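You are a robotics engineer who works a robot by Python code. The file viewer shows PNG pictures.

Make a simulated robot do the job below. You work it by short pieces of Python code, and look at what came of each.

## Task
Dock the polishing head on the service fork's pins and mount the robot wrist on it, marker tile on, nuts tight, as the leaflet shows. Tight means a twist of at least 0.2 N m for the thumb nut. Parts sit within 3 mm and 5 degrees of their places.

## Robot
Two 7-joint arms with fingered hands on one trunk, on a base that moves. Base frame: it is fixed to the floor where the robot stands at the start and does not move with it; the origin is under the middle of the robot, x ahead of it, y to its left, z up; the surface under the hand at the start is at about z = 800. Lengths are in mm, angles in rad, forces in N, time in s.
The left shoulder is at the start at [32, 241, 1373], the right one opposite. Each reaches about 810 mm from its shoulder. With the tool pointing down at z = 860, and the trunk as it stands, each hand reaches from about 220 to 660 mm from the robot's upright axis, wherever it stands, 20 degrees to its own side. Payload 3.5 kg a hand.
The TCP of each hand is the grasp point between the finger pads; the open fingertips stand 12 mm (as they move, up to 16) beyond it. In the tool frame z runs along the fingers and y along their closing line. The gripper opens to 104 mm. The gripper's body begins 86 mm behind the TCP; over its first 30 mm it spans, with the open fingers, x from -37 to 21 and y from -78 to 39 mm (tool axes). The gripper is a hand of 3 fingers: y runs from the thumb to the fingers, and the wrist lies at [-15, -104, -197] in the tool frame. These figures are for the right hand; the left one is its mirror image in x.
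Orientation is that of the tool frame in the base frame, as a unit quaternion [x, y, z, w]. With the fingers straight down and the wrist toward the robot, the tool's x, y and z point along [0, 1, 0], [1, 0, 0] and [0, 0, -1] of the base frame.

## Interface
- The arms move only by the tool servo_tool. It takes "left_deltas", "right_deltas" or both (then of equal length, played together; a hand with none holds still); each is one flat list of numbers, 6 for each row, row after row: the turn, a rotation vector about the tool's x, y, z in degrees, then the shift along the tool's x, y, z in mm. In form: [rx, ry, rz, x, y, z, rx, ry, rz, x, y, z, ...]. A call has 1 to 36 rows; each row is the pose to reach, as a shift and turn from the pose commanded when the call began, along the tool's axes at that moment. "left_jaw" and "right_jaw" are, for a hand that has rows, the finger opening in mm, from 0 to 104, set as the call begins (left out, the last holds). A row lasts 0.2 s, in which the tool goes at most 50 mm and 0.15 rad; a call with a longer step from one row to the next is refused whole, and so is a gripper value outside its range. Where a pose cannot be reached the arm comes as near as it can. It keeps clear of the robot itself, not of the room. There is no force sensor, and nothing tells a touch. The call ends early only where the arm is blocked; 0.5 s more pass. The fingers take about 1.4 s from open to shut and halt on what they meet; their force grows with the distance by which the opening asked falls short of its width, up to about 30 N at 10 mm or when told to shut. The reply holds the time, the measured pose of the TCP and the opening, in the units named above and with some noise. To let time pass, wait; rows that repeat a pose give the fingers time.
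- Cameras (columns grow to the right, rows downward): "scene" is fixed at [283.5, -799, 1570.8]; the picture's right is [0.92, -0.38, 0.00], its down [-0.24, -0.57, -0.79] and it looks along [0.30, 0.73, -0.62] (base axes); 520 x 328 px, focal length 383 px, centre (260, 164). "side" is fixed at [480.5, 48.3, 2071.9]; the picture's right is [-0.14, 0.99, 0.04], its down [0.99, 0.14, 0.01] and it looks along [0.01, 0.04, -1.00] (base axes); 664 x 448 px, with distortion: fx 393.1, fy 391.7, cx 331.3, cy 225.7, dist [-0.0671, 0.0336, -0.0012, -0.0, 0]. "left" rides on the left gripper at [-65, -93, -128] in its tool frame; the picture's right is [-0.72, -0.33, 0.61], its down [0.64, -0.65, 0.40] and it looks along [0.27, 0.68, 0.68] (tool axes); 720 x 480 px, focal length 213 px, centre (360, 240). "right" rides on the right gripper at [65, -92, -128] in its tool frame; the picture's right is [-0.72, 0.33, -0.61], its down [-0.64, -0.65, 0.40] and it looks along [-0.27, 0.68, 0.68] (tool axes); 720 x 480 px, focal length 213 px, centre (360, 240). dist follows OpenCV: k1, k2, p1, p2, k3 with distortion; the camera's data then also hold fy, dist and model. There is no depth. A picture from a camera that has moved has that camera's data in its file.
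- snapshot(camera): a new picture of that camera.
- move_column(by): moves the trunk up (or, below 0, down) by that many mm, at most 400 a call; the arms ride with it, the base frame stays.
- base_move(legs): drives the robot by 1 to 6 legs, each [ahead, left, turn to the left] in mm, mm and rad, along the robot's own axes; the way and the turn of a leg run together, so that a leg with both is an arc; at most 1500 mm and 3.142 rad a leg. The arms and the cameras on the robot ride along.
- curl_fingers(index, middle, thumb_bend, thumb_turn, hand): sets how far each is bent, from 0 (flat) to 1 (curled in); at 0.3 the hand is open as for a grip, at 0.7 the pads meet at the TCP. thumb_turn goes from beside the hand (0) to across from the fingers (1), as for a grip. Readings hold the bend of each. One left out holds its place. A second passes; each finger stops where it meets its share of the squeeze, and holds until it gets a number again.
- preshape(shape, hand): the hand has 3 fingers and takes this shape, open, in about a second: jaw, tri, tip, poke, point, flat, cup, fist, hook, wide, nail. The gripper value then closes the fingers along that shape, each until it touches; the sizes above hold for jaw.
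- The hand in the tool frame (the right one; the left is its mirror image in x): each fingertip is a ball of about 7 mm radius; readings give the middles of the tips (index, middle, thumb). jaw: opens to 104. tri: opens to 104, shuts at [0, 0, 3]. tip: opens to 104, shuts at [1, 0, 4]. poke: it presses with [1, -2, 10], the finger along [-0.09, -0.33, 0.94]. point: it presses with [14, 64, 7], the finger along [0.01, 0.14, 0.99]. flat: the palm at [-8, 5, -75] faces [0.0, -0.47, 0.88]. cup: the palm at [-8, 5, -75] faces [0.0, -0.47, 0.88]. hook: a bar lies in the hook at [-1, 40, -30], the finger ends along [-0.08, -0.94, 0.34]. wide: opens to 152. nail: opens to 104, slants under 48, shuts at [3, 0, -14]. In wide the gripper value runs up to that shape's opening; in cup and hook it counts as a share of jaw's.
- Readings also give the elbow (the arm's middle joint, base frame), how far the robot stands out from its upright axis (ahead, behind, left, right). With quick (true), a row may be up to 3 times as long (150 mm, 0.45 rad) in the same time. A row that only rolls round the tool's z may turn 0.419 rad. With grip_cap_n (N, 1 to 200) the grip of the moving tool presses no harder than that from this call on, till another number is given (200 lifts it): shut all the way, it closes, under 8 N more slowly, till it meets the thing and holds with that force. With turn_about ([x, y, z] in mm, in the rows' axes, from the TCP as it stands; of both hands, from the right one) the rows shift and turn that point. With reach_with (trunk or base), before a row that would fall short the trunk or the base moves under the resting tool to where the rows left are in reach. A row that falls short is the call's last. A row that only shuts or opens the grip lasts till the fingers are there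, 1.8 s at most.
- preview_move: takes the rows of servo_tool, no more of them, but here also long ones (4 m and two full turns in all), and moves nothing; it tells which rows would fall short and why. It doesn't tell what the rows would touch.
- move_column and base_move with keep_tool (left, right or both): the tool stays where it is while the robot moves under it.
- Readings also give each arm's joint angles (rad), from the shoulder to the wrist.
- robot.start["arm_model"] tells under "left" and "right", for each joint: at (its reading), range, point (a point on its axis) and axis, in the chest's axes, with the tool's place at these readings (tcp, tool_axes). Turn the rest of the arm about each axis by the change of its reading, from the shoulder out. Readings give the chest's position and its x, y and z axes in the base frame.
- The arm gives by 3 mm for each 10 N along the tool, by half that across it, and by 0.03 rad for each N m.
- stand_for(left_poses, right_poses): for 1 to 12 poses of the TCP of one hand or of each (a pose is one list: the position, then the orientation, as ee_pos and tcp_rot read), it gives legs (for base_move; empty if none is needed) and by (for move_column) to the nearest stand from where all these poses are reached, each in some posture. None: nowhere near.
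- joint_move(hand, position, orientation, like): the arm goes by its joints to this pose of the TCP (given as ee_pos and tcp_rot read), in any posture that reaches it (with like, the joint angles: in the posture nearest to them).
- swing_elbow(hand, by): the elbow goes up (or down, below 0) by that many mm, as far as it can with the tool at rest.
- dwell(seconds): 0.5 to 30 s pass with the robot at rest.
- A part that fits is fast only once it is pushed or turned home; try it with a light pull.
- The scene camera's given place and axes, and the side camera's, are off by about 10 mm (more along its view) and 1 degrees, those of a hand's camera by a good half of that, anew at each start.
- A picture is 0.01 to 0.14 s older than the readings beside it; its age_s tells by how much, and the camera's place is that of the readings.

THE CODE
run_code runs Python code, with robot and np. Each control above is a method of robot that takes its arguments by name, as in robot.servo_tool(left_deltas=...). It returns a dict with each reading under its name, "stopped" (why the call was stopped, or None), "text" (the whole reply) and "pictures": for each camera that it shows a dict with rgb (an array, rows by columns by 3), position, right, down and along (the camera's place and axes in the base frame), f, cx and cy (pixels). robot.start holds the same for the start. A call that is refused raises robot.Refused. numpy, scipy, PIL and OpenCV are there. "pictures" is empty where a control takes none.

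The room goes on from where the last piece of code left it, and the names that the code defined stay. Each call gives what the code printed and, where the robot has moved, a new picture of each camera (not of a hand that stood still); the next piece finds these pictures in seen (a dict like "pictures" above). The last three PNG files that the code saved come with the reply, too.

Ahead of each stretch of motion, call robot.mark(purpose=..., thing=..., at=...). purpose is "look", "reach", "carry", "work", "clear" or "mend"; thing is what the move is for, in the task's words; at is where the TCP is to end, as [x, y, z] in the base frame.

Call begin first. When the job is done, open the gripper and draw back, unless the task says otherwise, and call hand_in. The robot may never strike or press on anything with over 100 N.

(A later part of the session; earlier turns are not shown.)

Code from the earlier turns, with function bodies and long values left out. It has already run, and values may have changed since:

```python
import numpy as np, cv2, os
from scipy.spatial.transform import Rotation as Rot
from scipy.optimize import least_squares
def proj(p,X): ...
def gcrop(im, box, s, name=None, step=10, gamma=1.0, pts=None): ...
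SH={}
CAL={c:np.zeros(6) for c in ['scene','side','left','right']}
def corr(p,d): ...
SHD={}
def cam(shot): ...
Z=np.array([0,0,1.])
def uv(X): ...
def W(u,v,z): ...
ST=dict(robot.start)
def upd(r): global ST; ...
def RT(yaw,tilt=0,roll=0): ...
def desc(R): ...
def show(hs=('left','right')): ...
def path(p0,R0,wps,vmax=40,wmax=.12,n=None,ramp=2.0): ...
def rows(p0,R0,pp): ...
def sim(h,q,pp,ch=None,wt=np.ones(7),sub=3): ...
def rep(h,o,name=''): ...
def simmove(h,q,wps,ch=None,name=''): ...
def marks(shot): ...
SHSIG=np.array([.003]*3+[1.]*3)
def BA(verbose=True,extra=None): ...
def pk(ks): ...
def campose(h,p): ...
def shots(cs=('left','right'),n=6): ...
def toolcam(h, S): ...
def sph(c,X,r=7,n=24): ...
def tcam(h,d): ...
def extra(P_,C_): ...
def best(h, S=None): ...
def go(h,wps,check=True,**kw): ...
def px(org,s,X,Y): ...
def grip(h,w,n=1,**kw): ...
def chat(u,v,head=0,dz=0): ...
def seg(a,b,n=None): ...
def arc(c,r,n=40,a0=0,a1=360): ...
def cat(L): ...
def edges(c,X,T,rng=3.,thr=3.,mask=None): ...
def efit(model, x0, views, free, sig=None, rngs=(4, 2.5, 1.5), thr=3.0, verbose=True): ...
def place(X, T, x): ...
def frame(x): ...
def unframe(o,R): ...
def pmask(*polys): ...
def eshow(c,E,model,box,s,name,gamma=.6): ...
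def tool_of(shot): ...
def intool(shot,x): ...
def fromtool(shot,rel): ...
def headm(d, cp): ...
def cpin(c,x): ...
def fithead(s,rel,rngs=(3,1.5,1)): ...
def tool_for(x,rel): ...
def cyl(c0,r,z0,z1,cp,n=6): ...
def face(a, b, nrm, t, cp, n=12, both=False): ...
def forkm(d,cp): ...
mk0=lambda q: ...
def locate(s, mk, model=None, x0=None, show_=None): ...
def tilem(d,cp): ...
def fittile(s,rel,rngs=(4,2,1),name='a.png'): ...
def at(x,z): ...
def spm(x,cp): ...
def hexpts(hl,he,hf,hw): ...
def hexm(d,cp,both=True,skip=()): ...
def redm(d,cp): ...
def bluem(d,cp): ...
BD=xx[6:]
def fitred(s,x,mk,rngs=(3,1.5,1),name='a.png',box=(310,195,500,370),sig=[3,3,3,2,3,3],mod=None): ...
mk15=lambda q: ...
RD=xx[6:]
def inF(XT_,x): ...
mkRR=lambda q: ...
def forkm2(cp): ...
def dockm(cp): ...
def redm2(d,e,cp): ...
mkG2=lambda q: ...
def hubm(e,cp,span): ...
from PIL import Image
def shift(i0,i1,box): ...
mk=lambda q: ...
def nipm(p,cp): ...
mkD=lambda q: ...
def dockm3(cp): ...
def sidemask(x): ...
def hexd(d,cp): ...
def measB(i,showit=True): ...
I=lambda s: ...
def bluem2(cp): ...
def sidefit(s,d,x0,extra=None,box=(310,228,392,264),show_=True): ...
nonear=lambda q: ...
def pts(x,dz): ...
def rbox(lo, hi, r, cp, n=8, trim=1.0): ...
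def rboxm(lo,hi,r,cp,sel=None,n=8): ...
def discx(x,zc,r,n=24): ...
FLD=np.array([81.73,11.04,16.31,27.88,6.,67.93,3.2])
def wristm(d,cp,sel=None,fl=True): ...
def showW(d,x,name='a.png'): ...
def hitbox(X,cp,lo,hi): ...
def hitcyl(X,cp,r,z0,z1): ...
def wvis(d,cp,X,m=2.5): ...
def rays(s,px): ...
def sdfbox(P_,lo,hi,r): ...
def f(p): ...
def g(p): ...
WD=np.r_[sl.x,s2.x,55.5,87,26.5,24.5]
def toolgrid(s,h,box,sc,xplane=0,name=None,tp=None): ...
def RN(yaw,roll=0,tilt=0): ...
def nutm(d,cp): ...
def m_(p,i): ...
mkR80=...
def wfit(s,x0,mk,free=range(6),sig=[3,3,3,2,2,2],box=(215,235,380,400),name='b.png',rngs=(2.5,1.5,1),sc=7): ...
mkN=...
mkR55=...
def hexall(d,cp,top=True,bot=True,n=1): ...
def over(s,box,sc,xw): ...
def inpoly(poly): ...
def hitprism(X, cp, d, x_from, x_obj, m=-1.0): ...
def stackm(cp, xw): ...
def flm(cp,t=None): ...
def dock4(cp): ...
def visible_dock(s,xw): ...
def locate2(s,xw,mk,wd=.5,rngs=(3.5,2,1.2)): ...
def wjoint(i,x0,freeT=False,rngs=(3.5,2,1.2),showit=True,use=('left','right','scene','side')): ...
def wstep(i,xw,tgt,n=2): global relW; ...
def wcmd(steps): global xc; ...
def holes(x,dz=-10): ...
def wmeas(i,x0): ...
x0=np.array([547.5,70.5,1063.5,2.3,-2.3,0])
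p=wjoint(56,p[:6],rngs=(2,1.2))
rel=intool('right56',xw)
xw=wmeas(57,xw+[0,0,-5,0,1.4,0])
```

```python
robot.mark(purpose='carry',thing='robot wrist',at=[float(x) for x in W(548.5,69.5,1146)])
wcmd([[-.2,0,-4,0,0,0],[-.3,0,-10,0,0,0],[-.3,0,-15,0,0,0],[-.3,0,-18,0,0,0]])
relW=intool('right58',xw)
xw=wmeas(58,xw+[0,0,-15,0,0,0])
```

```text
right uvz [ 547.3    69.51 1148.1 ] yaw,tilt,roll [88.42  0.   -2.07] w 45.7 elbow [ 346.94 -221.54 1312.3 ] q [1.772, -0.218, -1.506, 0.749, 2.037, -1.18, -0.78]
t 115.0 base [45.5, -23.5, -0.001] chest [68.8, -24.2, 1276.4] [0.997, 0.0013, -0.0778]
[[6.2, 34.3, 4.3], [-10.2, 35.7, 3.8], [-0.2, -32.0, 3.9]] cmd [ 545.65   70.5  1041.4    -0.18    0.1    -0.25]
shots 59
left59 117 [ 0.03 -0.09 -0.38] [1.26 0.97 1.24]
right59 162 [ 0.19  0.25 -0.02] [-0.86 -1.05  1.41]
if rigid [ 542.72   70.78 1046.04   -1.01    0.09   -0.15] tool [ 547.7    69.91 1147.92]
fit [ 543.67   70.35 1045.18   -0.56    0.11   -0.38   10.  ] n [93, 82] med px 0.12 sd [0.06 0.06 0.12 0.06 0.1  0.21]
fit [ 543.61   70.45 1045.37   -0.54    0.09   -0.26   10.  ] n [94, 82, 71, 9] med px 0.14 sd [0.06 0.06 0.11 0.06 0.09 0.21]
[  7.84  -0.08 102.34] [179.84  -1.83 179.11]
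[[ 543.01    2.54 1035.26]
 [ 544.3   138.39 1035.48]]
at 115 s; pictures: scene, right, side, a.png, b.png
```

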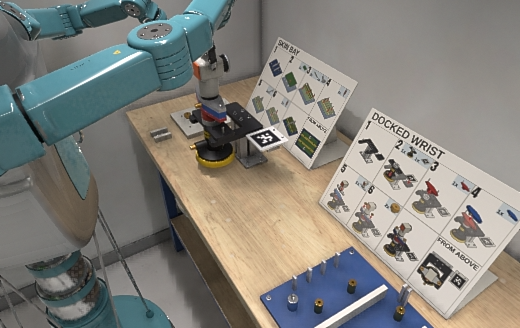

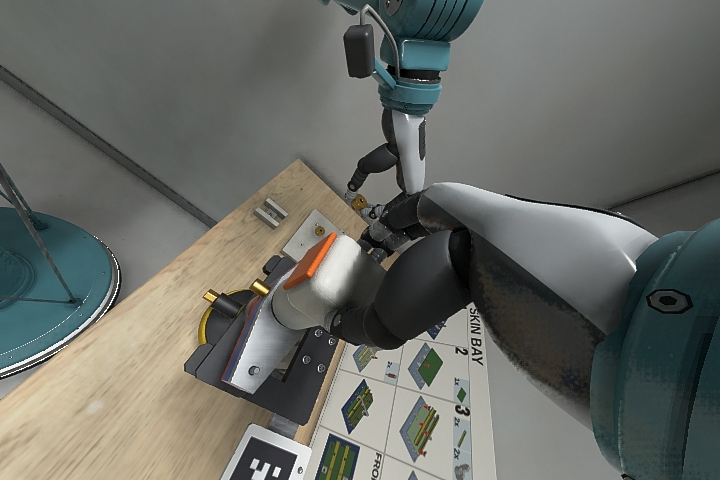

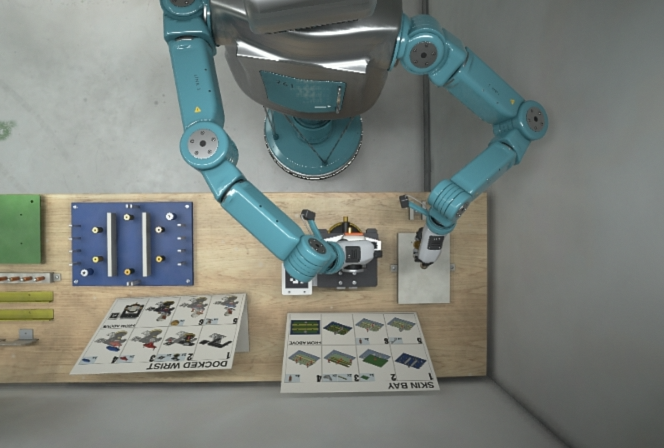

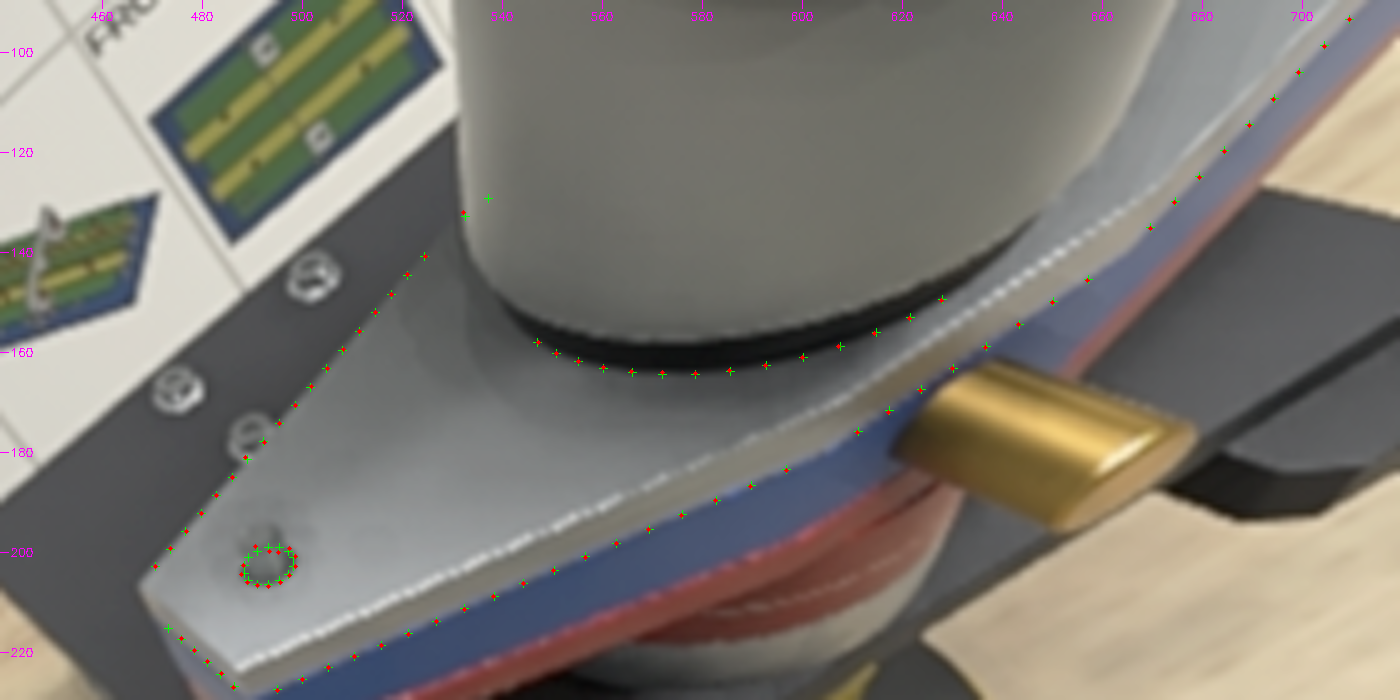

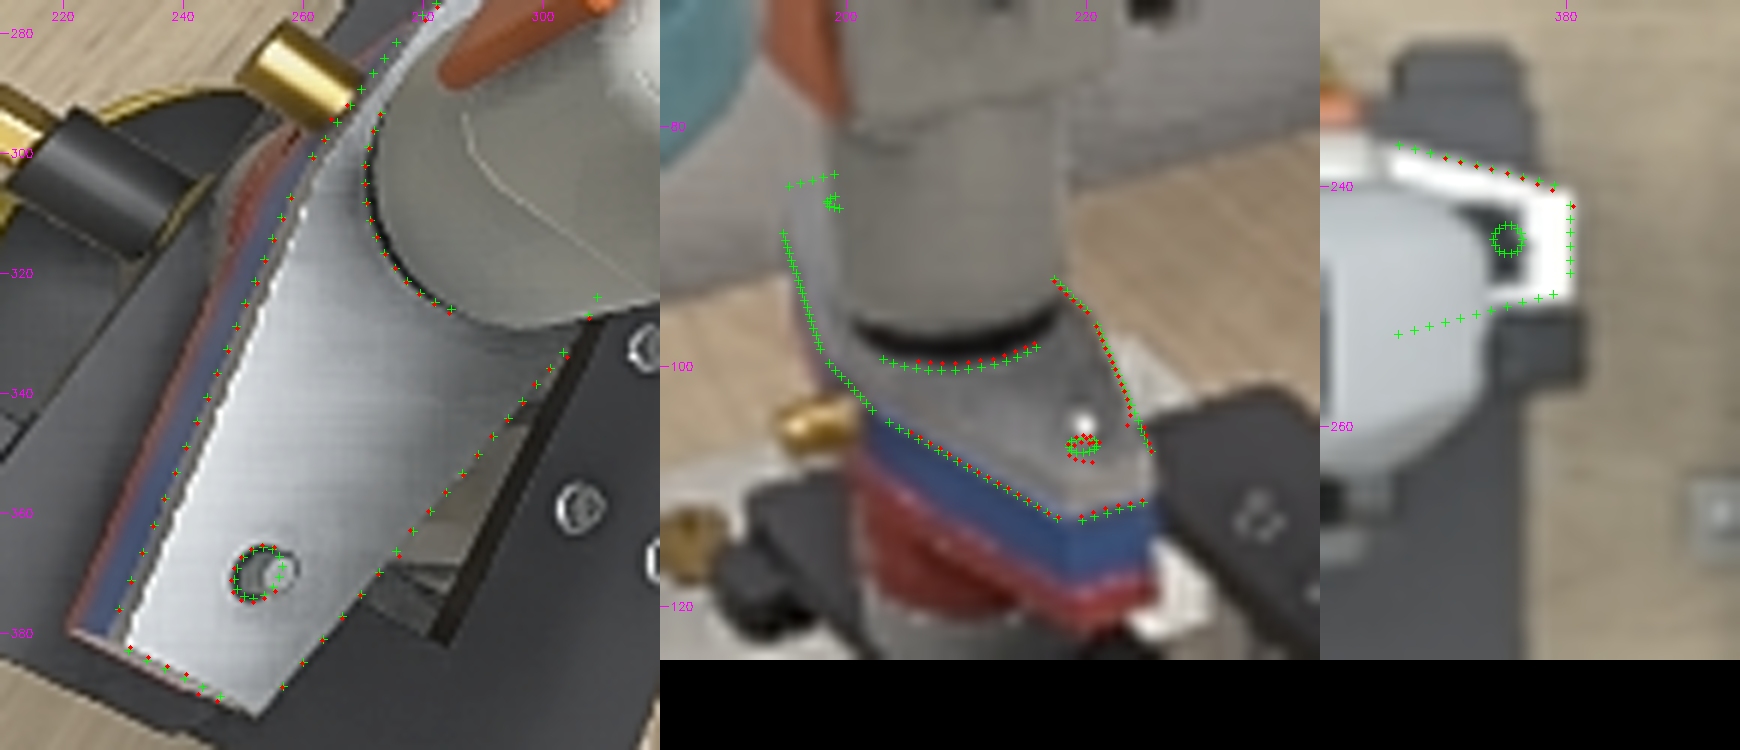

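```python
XWf=xw.copy()
robot.mark(purpose='clear',thing='robot wrist',at=[float(x) for x in W(548,70,1248)])
r=upd(robot.servo_tool(right_deltas=[0,0,0,0,0,-3.5, 0,0,0,0,0,-4,0,0,0,0,0,-10],right_jaw=84)); show(['right'])
r=upd(robot.move_column(by=100,keep_tool='left')); print(r['text'][:300]); show(['left','right'])
S=shots(('left','right','side','scene'),6)
Image.fromarray(I('left60')).resize((1440,960),Image.LANCZOS).save('a.png'); Image.fromarray(I('right60')).resize((1440,960),Image.LANCZOS).save('b.png')
```

```text
right uvz [ 547.94   67.6  1154.3 ] yaw,tilt,roll [88.42  0.22 -1.82] w 86.5 elbow [ 348.61 -221.17 1313.2 ] q [1.782, -0.223, -1.496, 0.735, 2.037, -1.196, -0.778]
t 116.2 base [45.5, -23.5, -0.001] chest [69.0, -24.2, 1276.3] [0.997, 0.0013, -0.078]
time_s: 118.4
left_ee_pos: [505.0, 315.9, 1074.9]
left_tcp_rot: [0.655, 0.756, -0.001, -0.002]
left_gripper_width: 18.0
left_shape: jaw
left_bend: [0.65, 0.63, 0.62, 1.0]
left_fingertips: [[-5.4, 14.6, 2.9], [10.9, 16.9, 3.4], [-0.9, -18.5, 3.3]]
left_joint angles: [0.607, 1.103, -0.714, 2.011, 0.68
left uvz [ 544.05  242.54 1074.9 ] yaw,tilt,roll [0.19 0.24 0.1 ] w 18.0 elbow [ 234.68  447.6  1258.4 ] q [0.607, 1.103, -0.714, 2.011, 0.689, -1.244, 0.911]
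right uvz [ 548.31   68.05 1252.5 ] yaw,tilt,roll [88.31  0.11 -1.95] w 84.1 elbow [ 322.35 -175.97 1375.4 ] q [1.545, -0.4, -0.749, 0.517, 1.26, -1.468, -0.883]
t 118.4 base [45.5, -23.5, -0.001] chest [51.7, -24.2, 1375.9] [0.9995, 0.0013, -0.0319]
shots 60
at 118 s; pictures: scene, right, side, a.png, b.png
```

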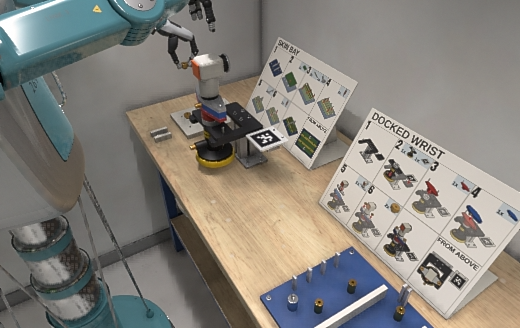

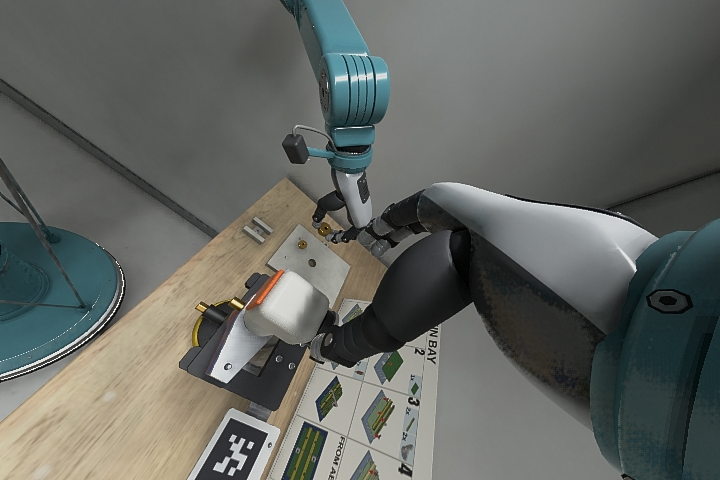

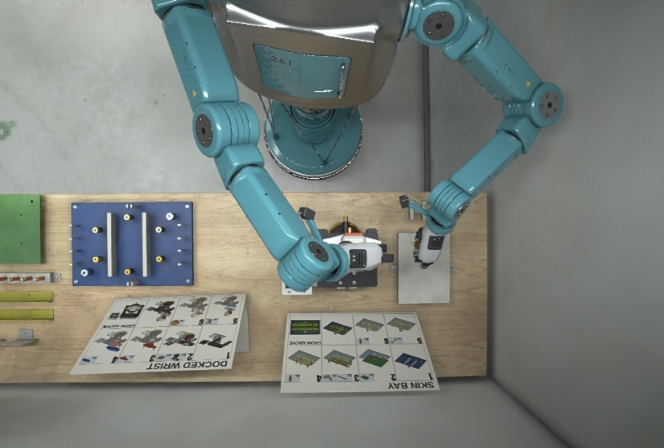

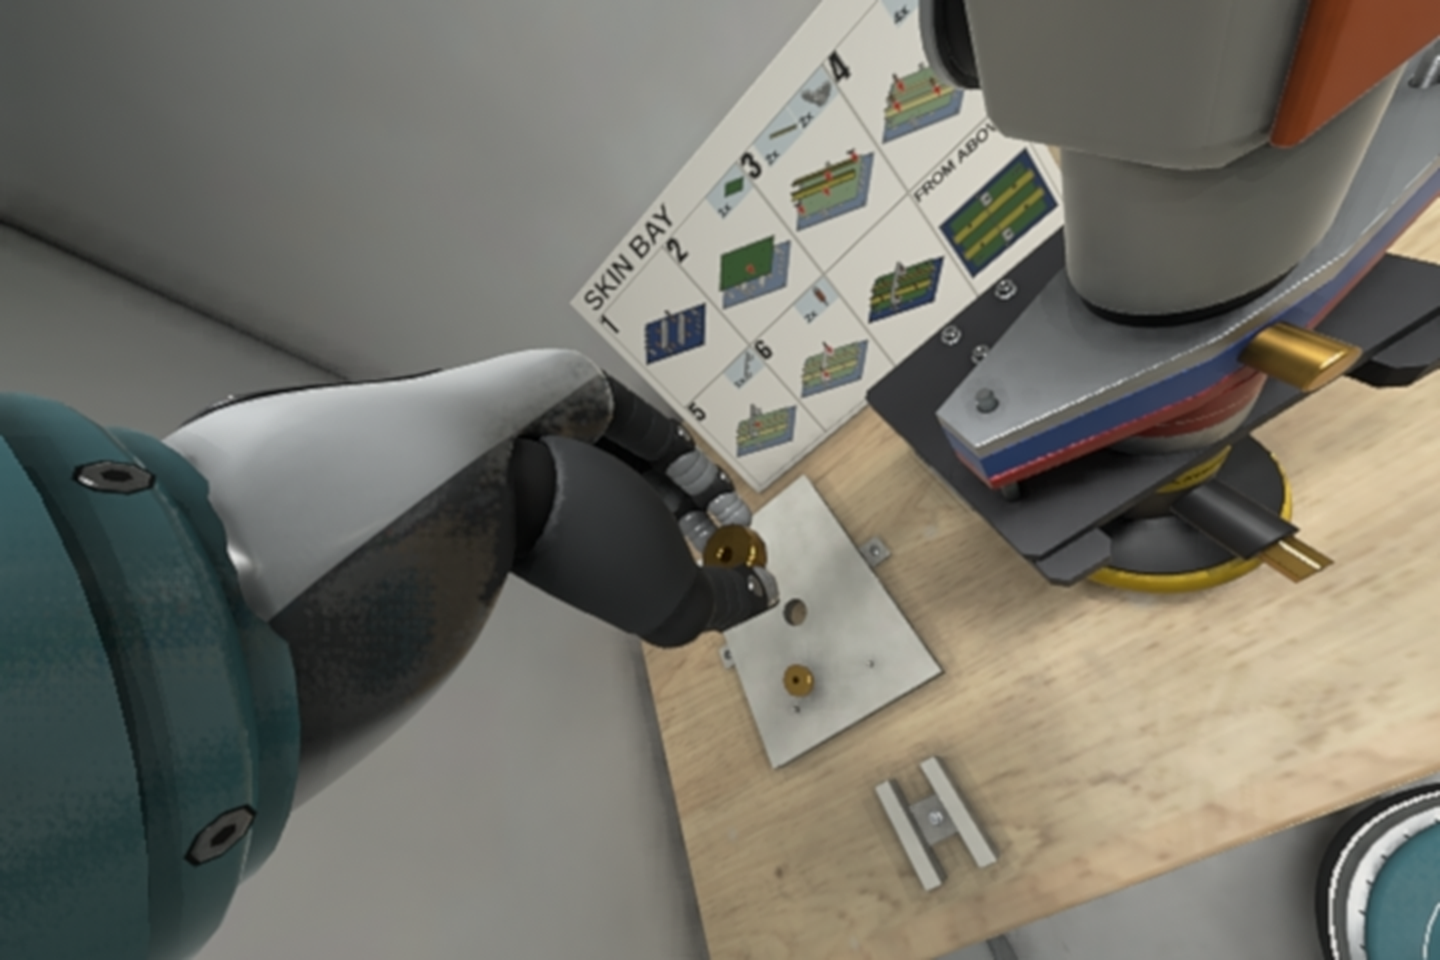

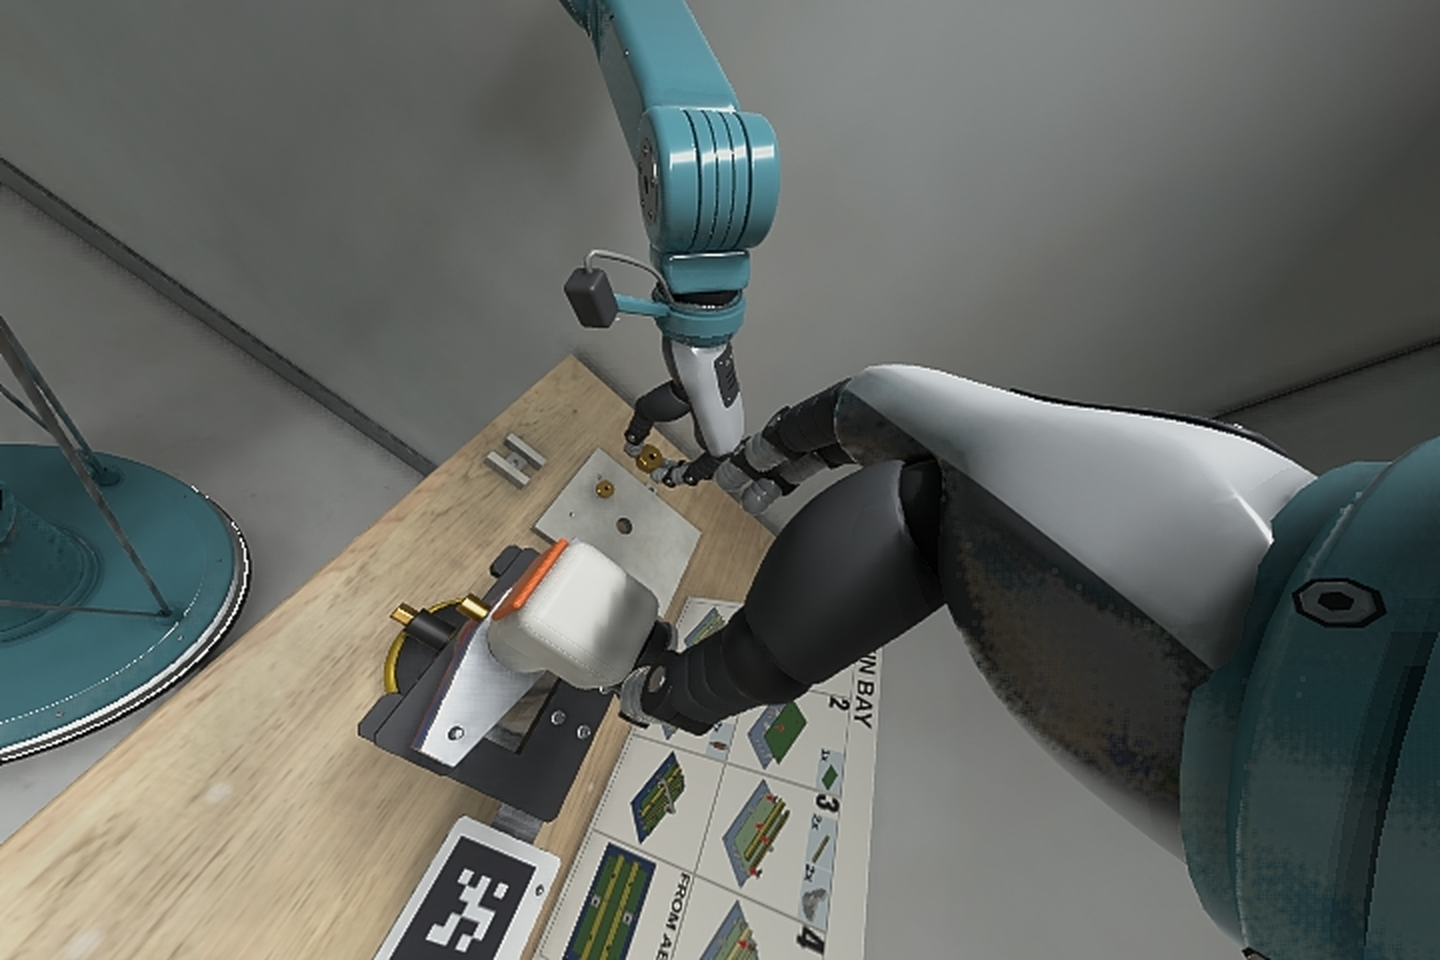

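```python
def camat(h,p,R):
    t=tcam(h,CAL[h]); c=dict(t); c['position']=p+R@t['position']
    for k in('right','down','along'): c[k]=R@t[k]
    c.update(f=213.,cx=cam('right60')['cx'],cy=cam('right60')['cy']); return {**{k:v for k,v in cam('right60').items() if k in('f','cx','cy')},**c}
NL=W(544.5,138.3,1058); NR=W(543,2.4,1058); NK=W(543.8,70.4,1058)
qR=ST['right_joint angles']
for (u,v,z,yaw) in ((430,-135,945,55),(430,-135,945,62),(420,-140,950,65),(420,-140,965,65),(410,-120,960,60)):
    p_,R_=W(u,v,z),RT(yaw); c=camat('right',p_,R_); print(u,v,z,yaw,'cam',uv(c['position']).round(),proj(c,np.array([NR,NK,NL])).round().tolist(),mkR80(proj(c,np.array([NR,NK,NL]))))
    simmove('right',qR,[(W(500,-70,1225),RT(75)),(W(440,-140,1100),RT(yaw)),(p_,R_)])
```

```text
430 -135 945 55 cam [ 326. -173. 1074.] [[491.0, 122.0], [468.0, 82.0], [449.0, 50.0]] [ True  True  True]
 elbow vmax -190 zmin 1127 end elbow [ 157. -395. 1127.] wrist vmax -45 q [ 0.47  0.42 -0.84  1.73  0.79 -1.09 -0.3 ] margin [1.47 0.05 1.73 0.54 1.61 0.37 2.18]
430 -135 945 62 cam [ 332. -186. 1074.] [[503.0, 139.0], [482.0, 102.0], [466.0, 73.0]] [ True  True  True]
 elbow vmax -190 zmin 1129 end elbow [ 164. -393. 1129.] wrist vmax -45 q [ 0.49  0.41 -0.82  1.68  0.89 -1.11 -0.47] margin [1.47 0.05 1.74 0.59 1.61 0.37 2.18]
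420 -140 950 65 cam [ 324. -196. 1079.] [[505.0, 152.0], [486.0, 117.0], [471.0, 89.0]] [ True  True  True]
 elbow vmax -190 zmin 1130 end elbow [ 159. -399. 1130.] wrist vmax -45 q [ 0.48  0.44 -0.81  1.72  0.93 -1.14 -0.52] margin [1.47 0.05 1.76 0.61 1.61 0.37 2.18]
420 -140 965 65 cam [ 324. -196. 1094.] [[491.0, 161.0], [474.0, 126.0], [461.0, 99.0]] [ True  True  True]
 elbow vmax -190 zmin 1133 end elbow [ 162. -402. 1133.] wrist vmax -45 q [ 0.5   0.44 -0.8   1.76  0.94 -1.18 -0.49] margin [1.47 0.05 1.76 0.6  1.61 0.37 2.18]
410 -120 960 60 cam [ 310. -167. 1089.] [[498.0, 163.0], [477.0, 124.0], [461.0, 93.0]] [ True  True  True]
 elbow vmax -190 zmin 1126 end elbow [ 156. -394. 1126.] wrist vmax -45 q [ 0.47  0.42 -0.84  1.81  0.81 -1.15 -0.33] margin [1.47 0.05 1.72 0.57 1.61 0.37 2.18]
at 118 s; pictures: none, as the robot has not moved
```

```python
def handcaps(op=0.):
    # left hand round a nut; op = extra opening of each side in mm
    T=[((0,-17-op,3),7.5),((0,-29-op*.85,-9),9),((0,-38-op*.55,-30),11),((0,-36-op*.3,-55),17),((2,-30,-80),17)]
    Ix=[((-6,15+op,4),7.5),((-8,27+op*.85,-8),8),((-10,36+op*.55,-29),9),((-13,29,-68),11)]
    M=[((11,17+op,4),7.5),((11,28+op*.85,-8),8),((12,37+op*.55,-31),9),((14,29,-70),11)]
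    Sh=[[((x,25,-75),13),((x+2,-10,-98),17),((x+4,-55,-115),20)] for x in(-10,13)]
    C=[[((15,-55,-135),38),((15,-80,-165),40)],[((-65,-96,-132),20),((-20,-70,-135),8)]]
    P_=[];Rr=[]
    for ch in [T,Ix,M]+Sh+C:
        for (a,ra),(b,rb) in zip(ch[:-1],ch[1:]):
            for t in np.linspace(0,1,6): P_.append(np.array(a)*(1-t)+np.array(b)*t); Rr.append(ra*(1-t)+rb*t)
    return np.array(P_),np.array(Rr)
ims=[]
for s,ls,bx in (('right59','left59',(325,90,445,230)),('right60','left60',(275,115,395,255)),('side60','left60',(385,170,475,275)),('scene60','left60',(140,0,230,105))):
    pt,Rt=tool_of(ls); P_,Rr=handcaps(); c=cam(s); Pw=pt+P_@Rt.T; q=proj(c,Pw); sc=5 if s[0]=='r' else 7
    im=gcrop(I(s),bx,sc,None,1000,.6)
    for (u,v),r_,Pp in zip(q,Rr,Pw): cv2.circle(im,(int((u-bx[0]+.5)*sc),int((v-bx[1]+.5)*sc)),int(r_*c['f']/((Pp-c['position'])@c['along'])*sc),(0,255,0),1)
    ims.append(im[:700,:600])
Image.fromarray(np.vstack([np.hstack(ims[:2]),np.hstack(ims[2:])])).save('a.png')
def wsdf(Pw):
    o,A=frame(XWf); X=(Pw-o)@A; d=WD
    body=sdfbox(X,[d[0],-d[2],d[3]],[d[1],d[2],d[4]],7); org=sdfbox(X,[-34,-21.5,66],[-25,21.5,106],1)
    neck=np.maximum(np.hypot(X[:,0],X[:,1])-27,X[:,2]-62); disc=np.maximum(np.hypot(X[:,1],X[:,2]-87)-26.5,np.abs(X[:,0]-46)-10)
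    return np.minimum.reduce([body,org,neck,disc])
def clear(nutpos,z,R,op):
    P_,Rr=handcaps(op); p_=W(nutpos[0],nutpos[1],z)-R@np.array([2.2,0,0]); d=wsdf(p_+P_@R.T)-Rr; return d.min(),d.argmin()
for nm,np_ in(('L',(544.5,138.3)),('R',(543,2.4))):
    print(nm,[(y,round(float(min(clear(np_,z,RT(y),8)[0] for z in(1062,1071))))) for y in range(120,-211,-15)])
```

```text
L [(120, -9), (105, -13), (90, -15), (75, -15), (60, -11), (45, -6), (30, 1), (15, 8), (0, 13), (-15, 7), (-30, 1), (-45, -5), (-60, -8), (-75, -10), (-90, -8), (-105, -11), (-120, -8), (-135, -4), (-150, 3), (-165, 10), (-180, 11), (-195, 4), (-210, -3)]
R [(120, -8), (105, -10), (90, -8), (75, -11), (60, -8), (45, -4), (30, 2), (15, 10), (0, 11), (-15, 5), (-30, -2), (-45, -6), (-60, -9), (-75, -13), (-90, -15), (-105, -15), (-120, -11), (-135, -6), (-150, 0), (-165, 7), (-180, 13), (-195, 7), (-210, 1)]
at 118 s; pictures: a.png
```

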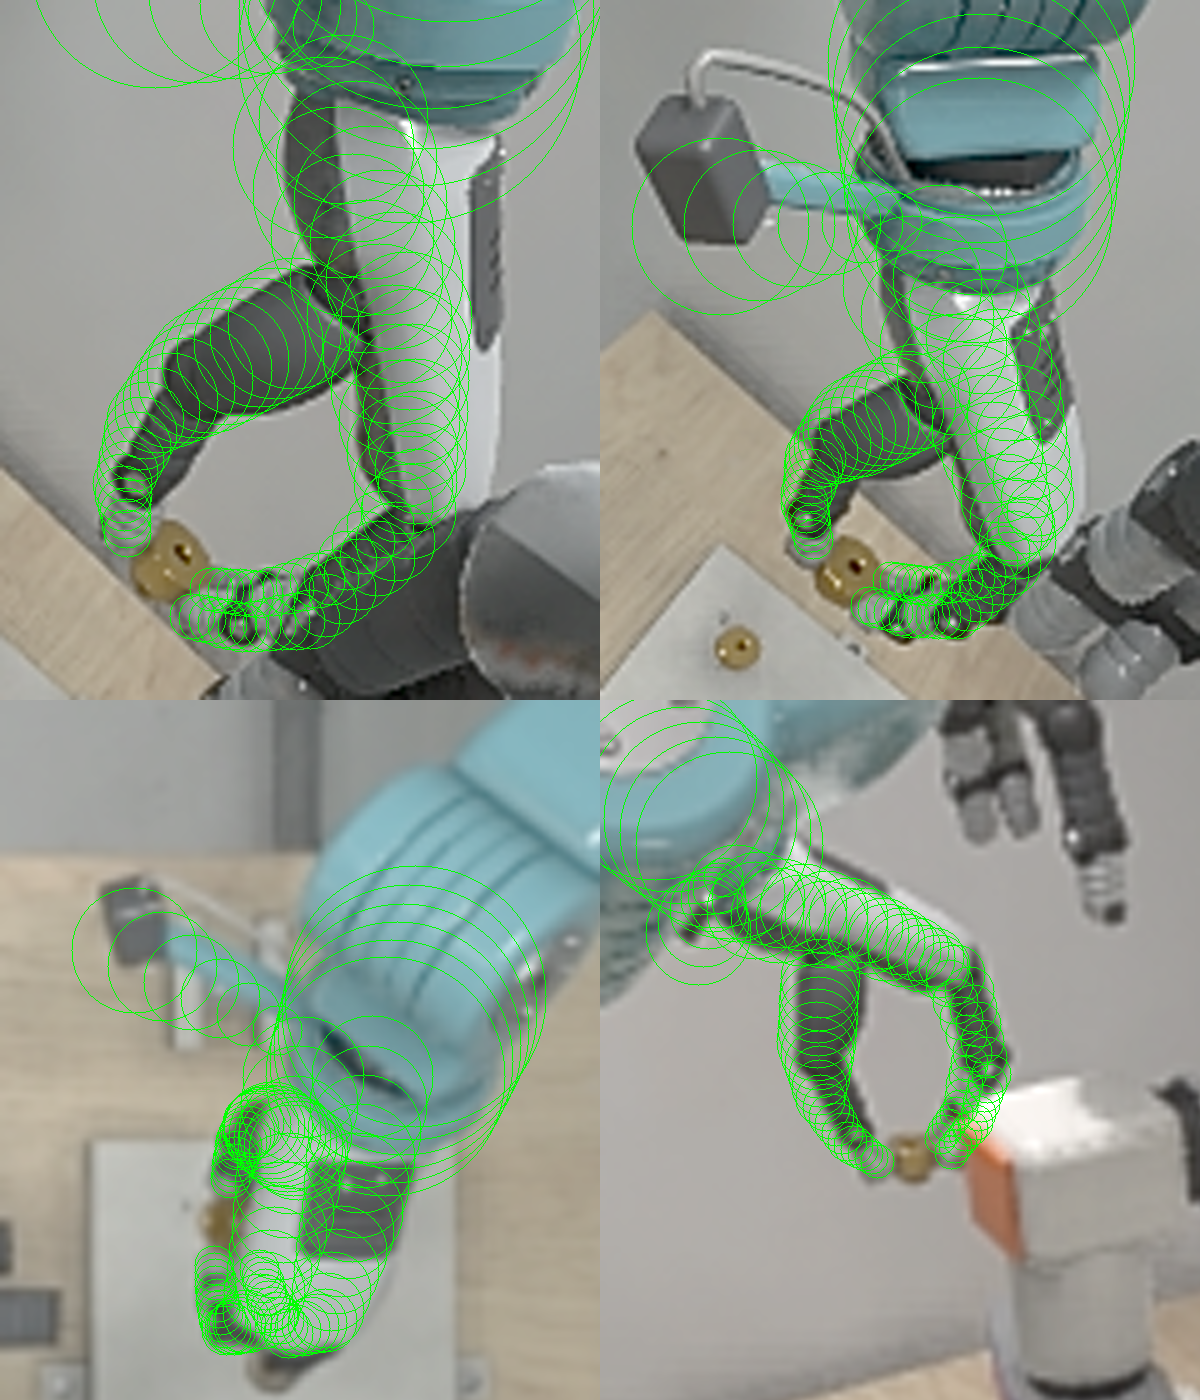

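```python
robot.mark(purpose='carry',thing='first thumb nut',at=[float(x) for x in W(545,136.3,1070)])
sL=best('left'); sR=best('right')
SLp=np.array([544.5,138.3]); SRp=np.array([543.0,2.4])
def over_nut(uvn,z,R,off=(2.2,0,0)): return W(uvn[0],uvn[1],z)-R@np.array(off,float),R
wr=[(W(505,-60,1235),RT(76)),(W(440,-140,1110),RT(58)),(W(430,-135,945),RT(55))]
wl=[(W(544.5,215,1081),RT(6)),over_nut(SLp,1080,RT(20))]
pl=path(*sL,wl,n=9); pr=path(*sR,wr,vmax=42); N=len(pr); pl=[sL]*(N-9)+pl; print(N)
rep('left',sim('left',ST['left_joint angles'],pl),'L')
a=dict(left_deltas=rows(*sL,pl),right_deltas=rows(*sR,pr)); print(robot.preview_move(**a)['text'][:200])
```

```text
14
L elbow vmax 449 zmin 1202 end elbow [ 305.  347. 1202.] wrist vmax 258 q [ 0.77  0.67 -0.86  1.98  0.36 -1.77  1.3 ] margin [1.76 1.07 1.71 0.47 2.17 0.23 1.7 ]
every row is in reach
left fingertips at the last pose, as now bent (base frame): [[538.0, 212.0, 1077.0], [531.0, 227.0, 1076.0], [506.0, 201.0, 1077.0]]
right fingertips at the last pose, as now ben
at 118 s; pictures: scene, side
```

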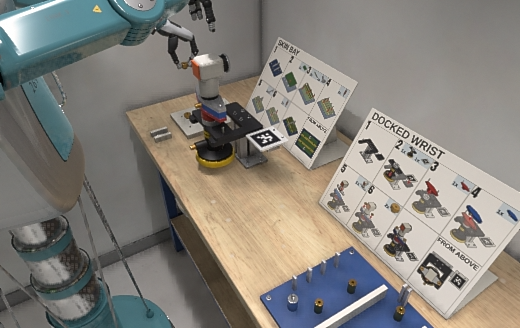

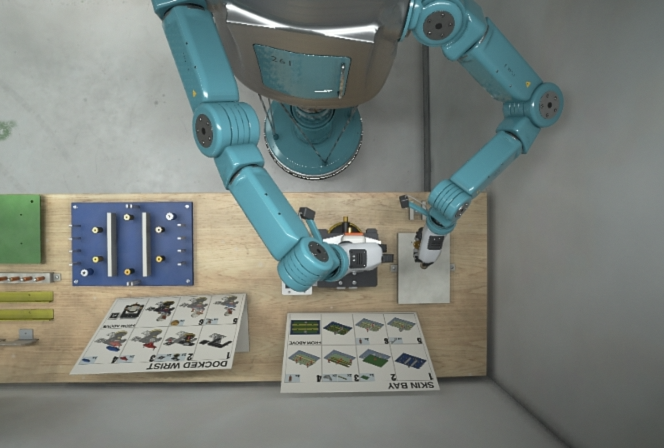

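```python
r=upd(robot.servo_tool(**a)); show(['left','right'])
S=shots(('left','right','scene'),8)
Image.fromarray(I('left61')).resize((1440,960),Image.LANCZOS).save('a.png'); Image.fromarray(I('right61')).resize((1440,960),Image.LANCZOS).save('b.png')
gcrop(I('right61'),(410,10,520,150),8,'c.png',gamma=.7)
```

```text
left uvz [ 544.87  134.88 1080.5 ] yaw,tilt,roll [19.58  0.1  -0.06] w 18.0 elbow [ 304.58  348.6  1198.3 ] q [0.763, 0.663, -0.843, 1.984, 0.361, -1.775, 1.283]
right uvz [ 429.21 -135.55  945.9 ] yaw,tilt,roll [54.93 -0.08  0.14] w 84.1 elbow [ 183.67 -426.21 1159.4 ] q [0.654, 0.538, -1.1, 1.735, 0.867, -0.937, -0.131]
t 121.7 base [45.5, -23.5, -0.001] chest [51.7, -24.1, 1375.4] [0.9995, 0.0013, -0.0321]
shots 61
at 122 s; pictures: scene, right, left, side, a.png, b.png, c.png
```

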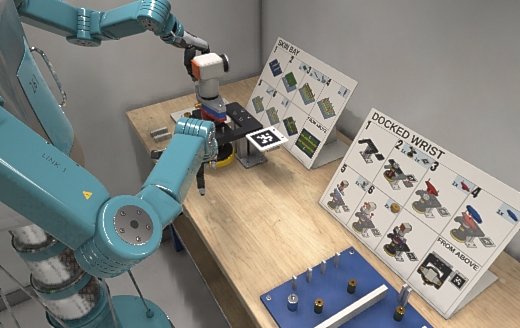

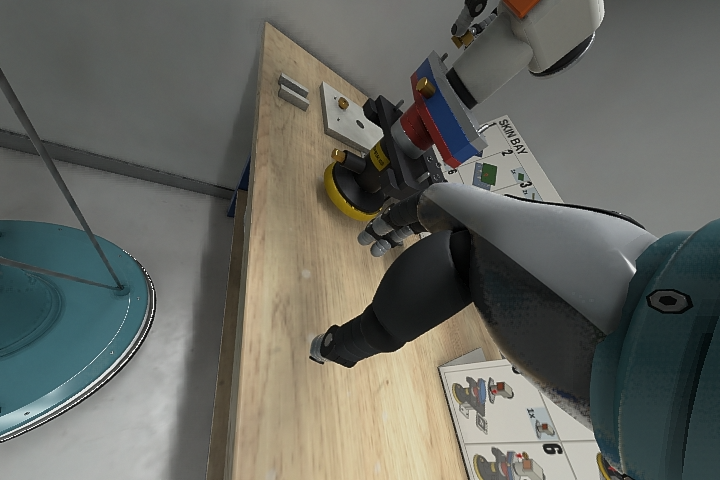

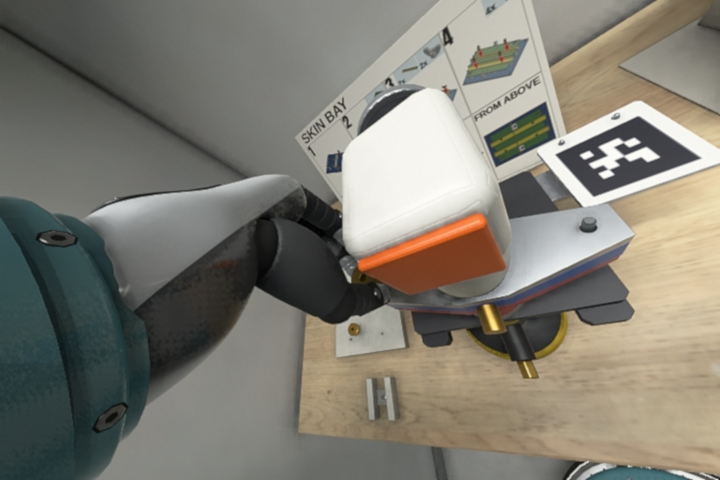

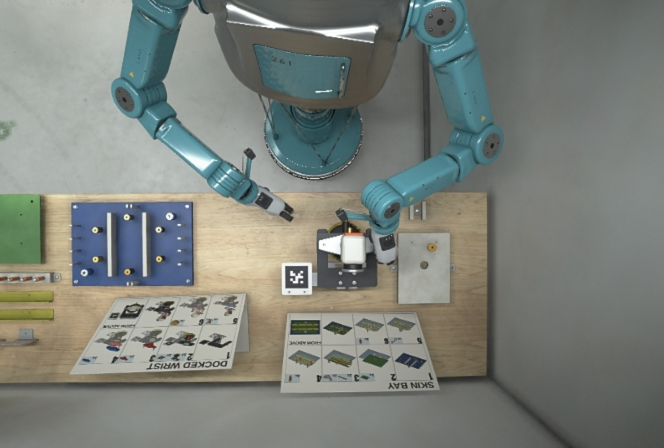

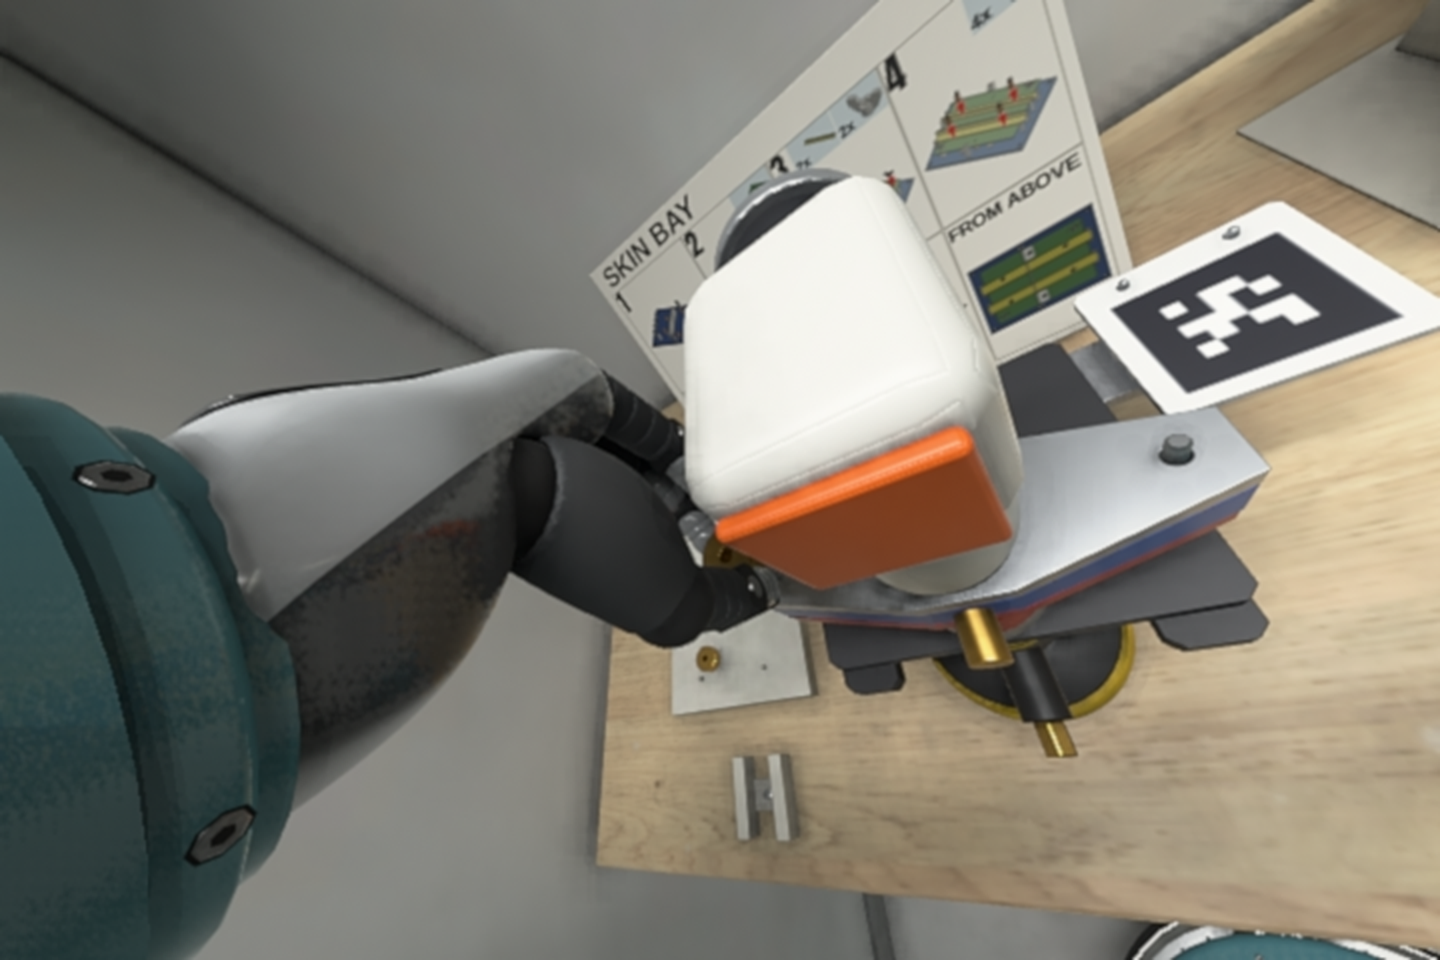

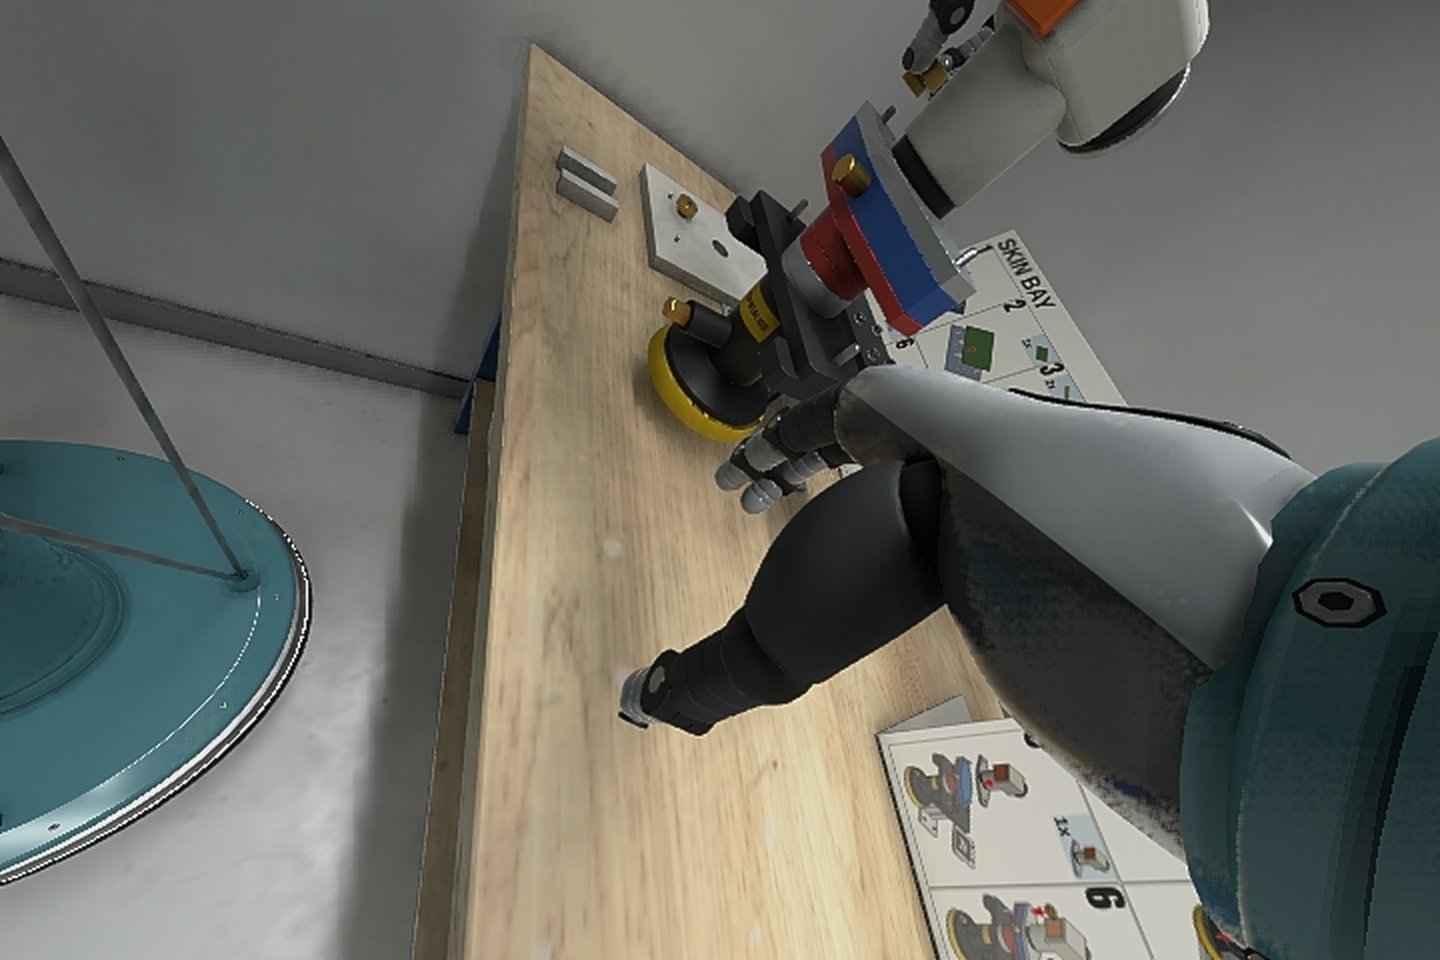

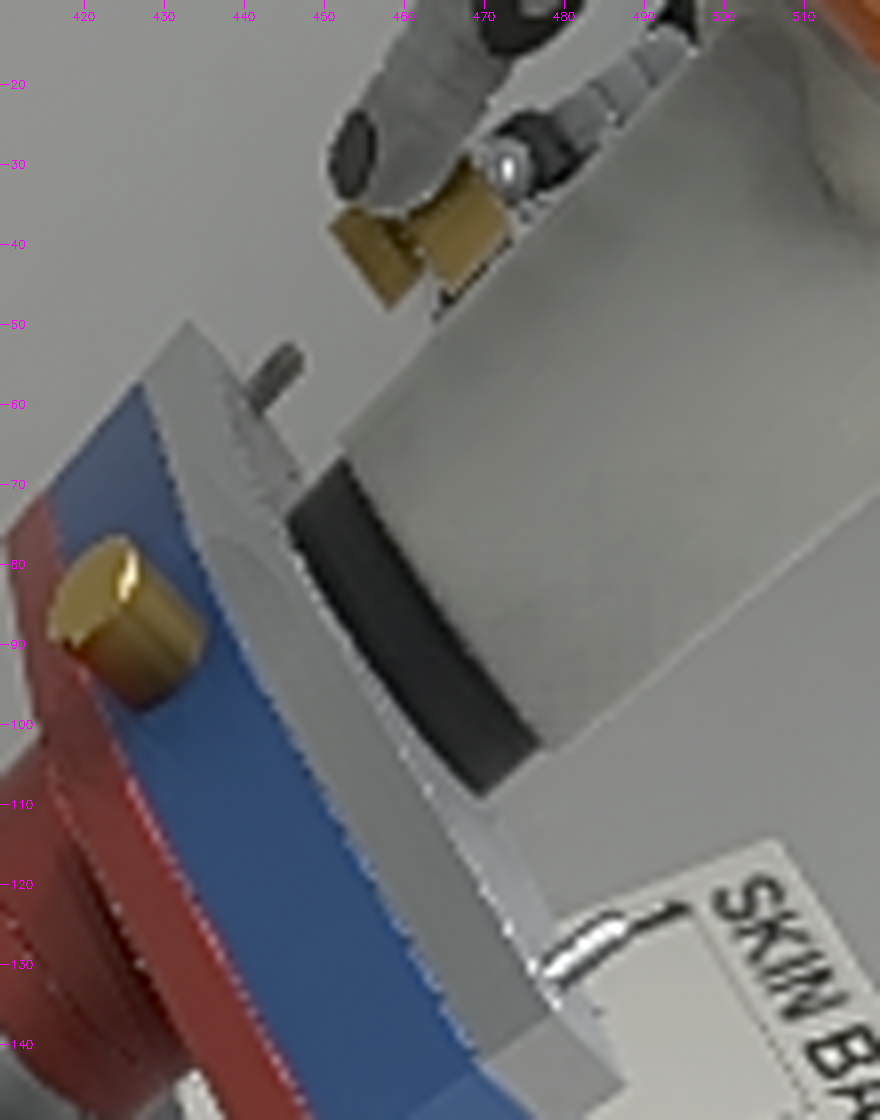

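```python
XS=np.array([543.75,70.4,1035.,-.7,0,0]); XWf=np.array([543.7,70.4,1045.1,-.62,0,0])
def topm(cp):
    Xf,Tf=hexall(FLD,cp); Xb,Tb=hexall(BD,cp,top=False); Xr,Tr=hexall(RD,cp,top=False)
    a=np.degrees(np.arctan2(cp[1],cp[0])); Xn,Tn=cat([arc([0,0,0],WD[13],14,a-60,a+60)]+[cyl((0,k*67.93),2.9,1.5,7.5,cp,4) for k in(1,-1)])
    X=np.vstack([Xf,Xb-[0,0,10.9],Xr-[0,0,30.3],Xn]); T=np.vstack([Tf,Tb,Tr,Tn])
    v=wvis(WD,cp,X,m=-1)|((np.hypot(X[:,0],X[:,1])<25.5)&~hitbox(X,cp,[-35,-29,56],[56,29,117])); v&=~((np.abs(X[:,1])<14)&(X[:,0]<0)&(X[:,2]<-5)); return X[v],T[v]
def locate3(s,mk,wd=.6,rngs=(3.5,2,1.2),show_=None):
    c,p=SH[s]; Xs,Ts=place(*topm(cpin(cam(s),XWf)),XWf); Xd,Td=visible_dock(s,XWf); X=np.vstack([Xs,Xd]); T=np.vstack([Ts,Td]); w=np.r_[np.ones(len(Xs)),np.full(len(Xd),wd)]
    d=SHD.get(s,np.zeros(6)).copy()
    for rng in rngs:
        cc=corr(p,CAL[c]+d); e,n,ok=edges(cc,X,T,rng,3.,mk)
        f=lambda d:np.concatenate([(((proj(corr(p,CAL[c]+d),X)-e)*n).sum(1)*w)[ok]/.5,np.repeat(d/SHSIG,4)/2])
        sl=least_squares(f,d,loss='soft_l1',x_scale=SHSIG); d=sl.x
    SHD[s]=d; print('locate',s,np.degrees(d[:3]),d[3:],'n',ok.sum(),'med',round(np.median(np.abs(sl.fun))*.5,2))
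    if show_: eshow(cam(s),(e,n,ok),(X,T),*show_)
def level(s,uvn,z0=1038,z1=1098,hw=32,sc=14,grid=True,gamma=.7):
    c=cam(s); o=W(uvn[0],uvn[1],0); d=o-c['position']; d[2]=0; d/=np.linalg.norm(d); r_=np.cross(d,Z)
    a,z=np.meshgrid(np.arange(-hw,hw,1/sc),np.arange(z1,z0,-1/sc)); q=proj(c,(o+a[...,None]*r_+z[...,None]*Z).reshape(-1,3)).reshape(*a.shape,2).astype(np.float32)
    im=cv2.remap((255*(c['rgb']/255.)**gamma).astype(np.uint8),q[...,0],q[...,1],cv2.INTER_CUBIC)
    if grid:
        for k in range(-hw//5*5+5,hw,5): X=int((k+hw)*sc); cv2.line(im,(X,0),(X,10),(255,0,255),1); cv2.putText(im,str(k),(X-8,22),0,.4,(255,0,255),1)
        for k in range(z0//5*5+5,z1,5): Y=int((z1-k)*sc); cv2.line(im,(0,Y),(10,Y),(255,0,255),1); cv2.putText(im,str(k),(12,Y+4),0,.4,(255,0,255),1)
        for Y in range(0,im.shape[0],12): cv2.line(im,(hw*sc,Y),(hw*sc,Y+3),(0,255,0),1)
    return im
locate3('left61',mkN,show_=((370,90,720,380),4,'a.png')); locate3('right61',mkR80,show_=((310,20,520,230),5,'b.png'))
Image.fromarray(np.hstack([level('right61',SLp),level('right61',SRp)])).save('c.png')
pt,Rt=tool_of('left61'); print(uv(pt),desc(Rt))
```

```text
locate left61 [-0.04 -0.15 -0.19] [0.21 0.72 0.49] n 410 med 0.17
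locate right61 [ 0.14 -0.05 -0.24] [ 1.94 -3.01  4.66] n 285 med 0.27
[ 544.49  137.64 1081.61] [19.75  0.05 -0.05]
at 122 s; pictures: a.png, b.png, c.png
```

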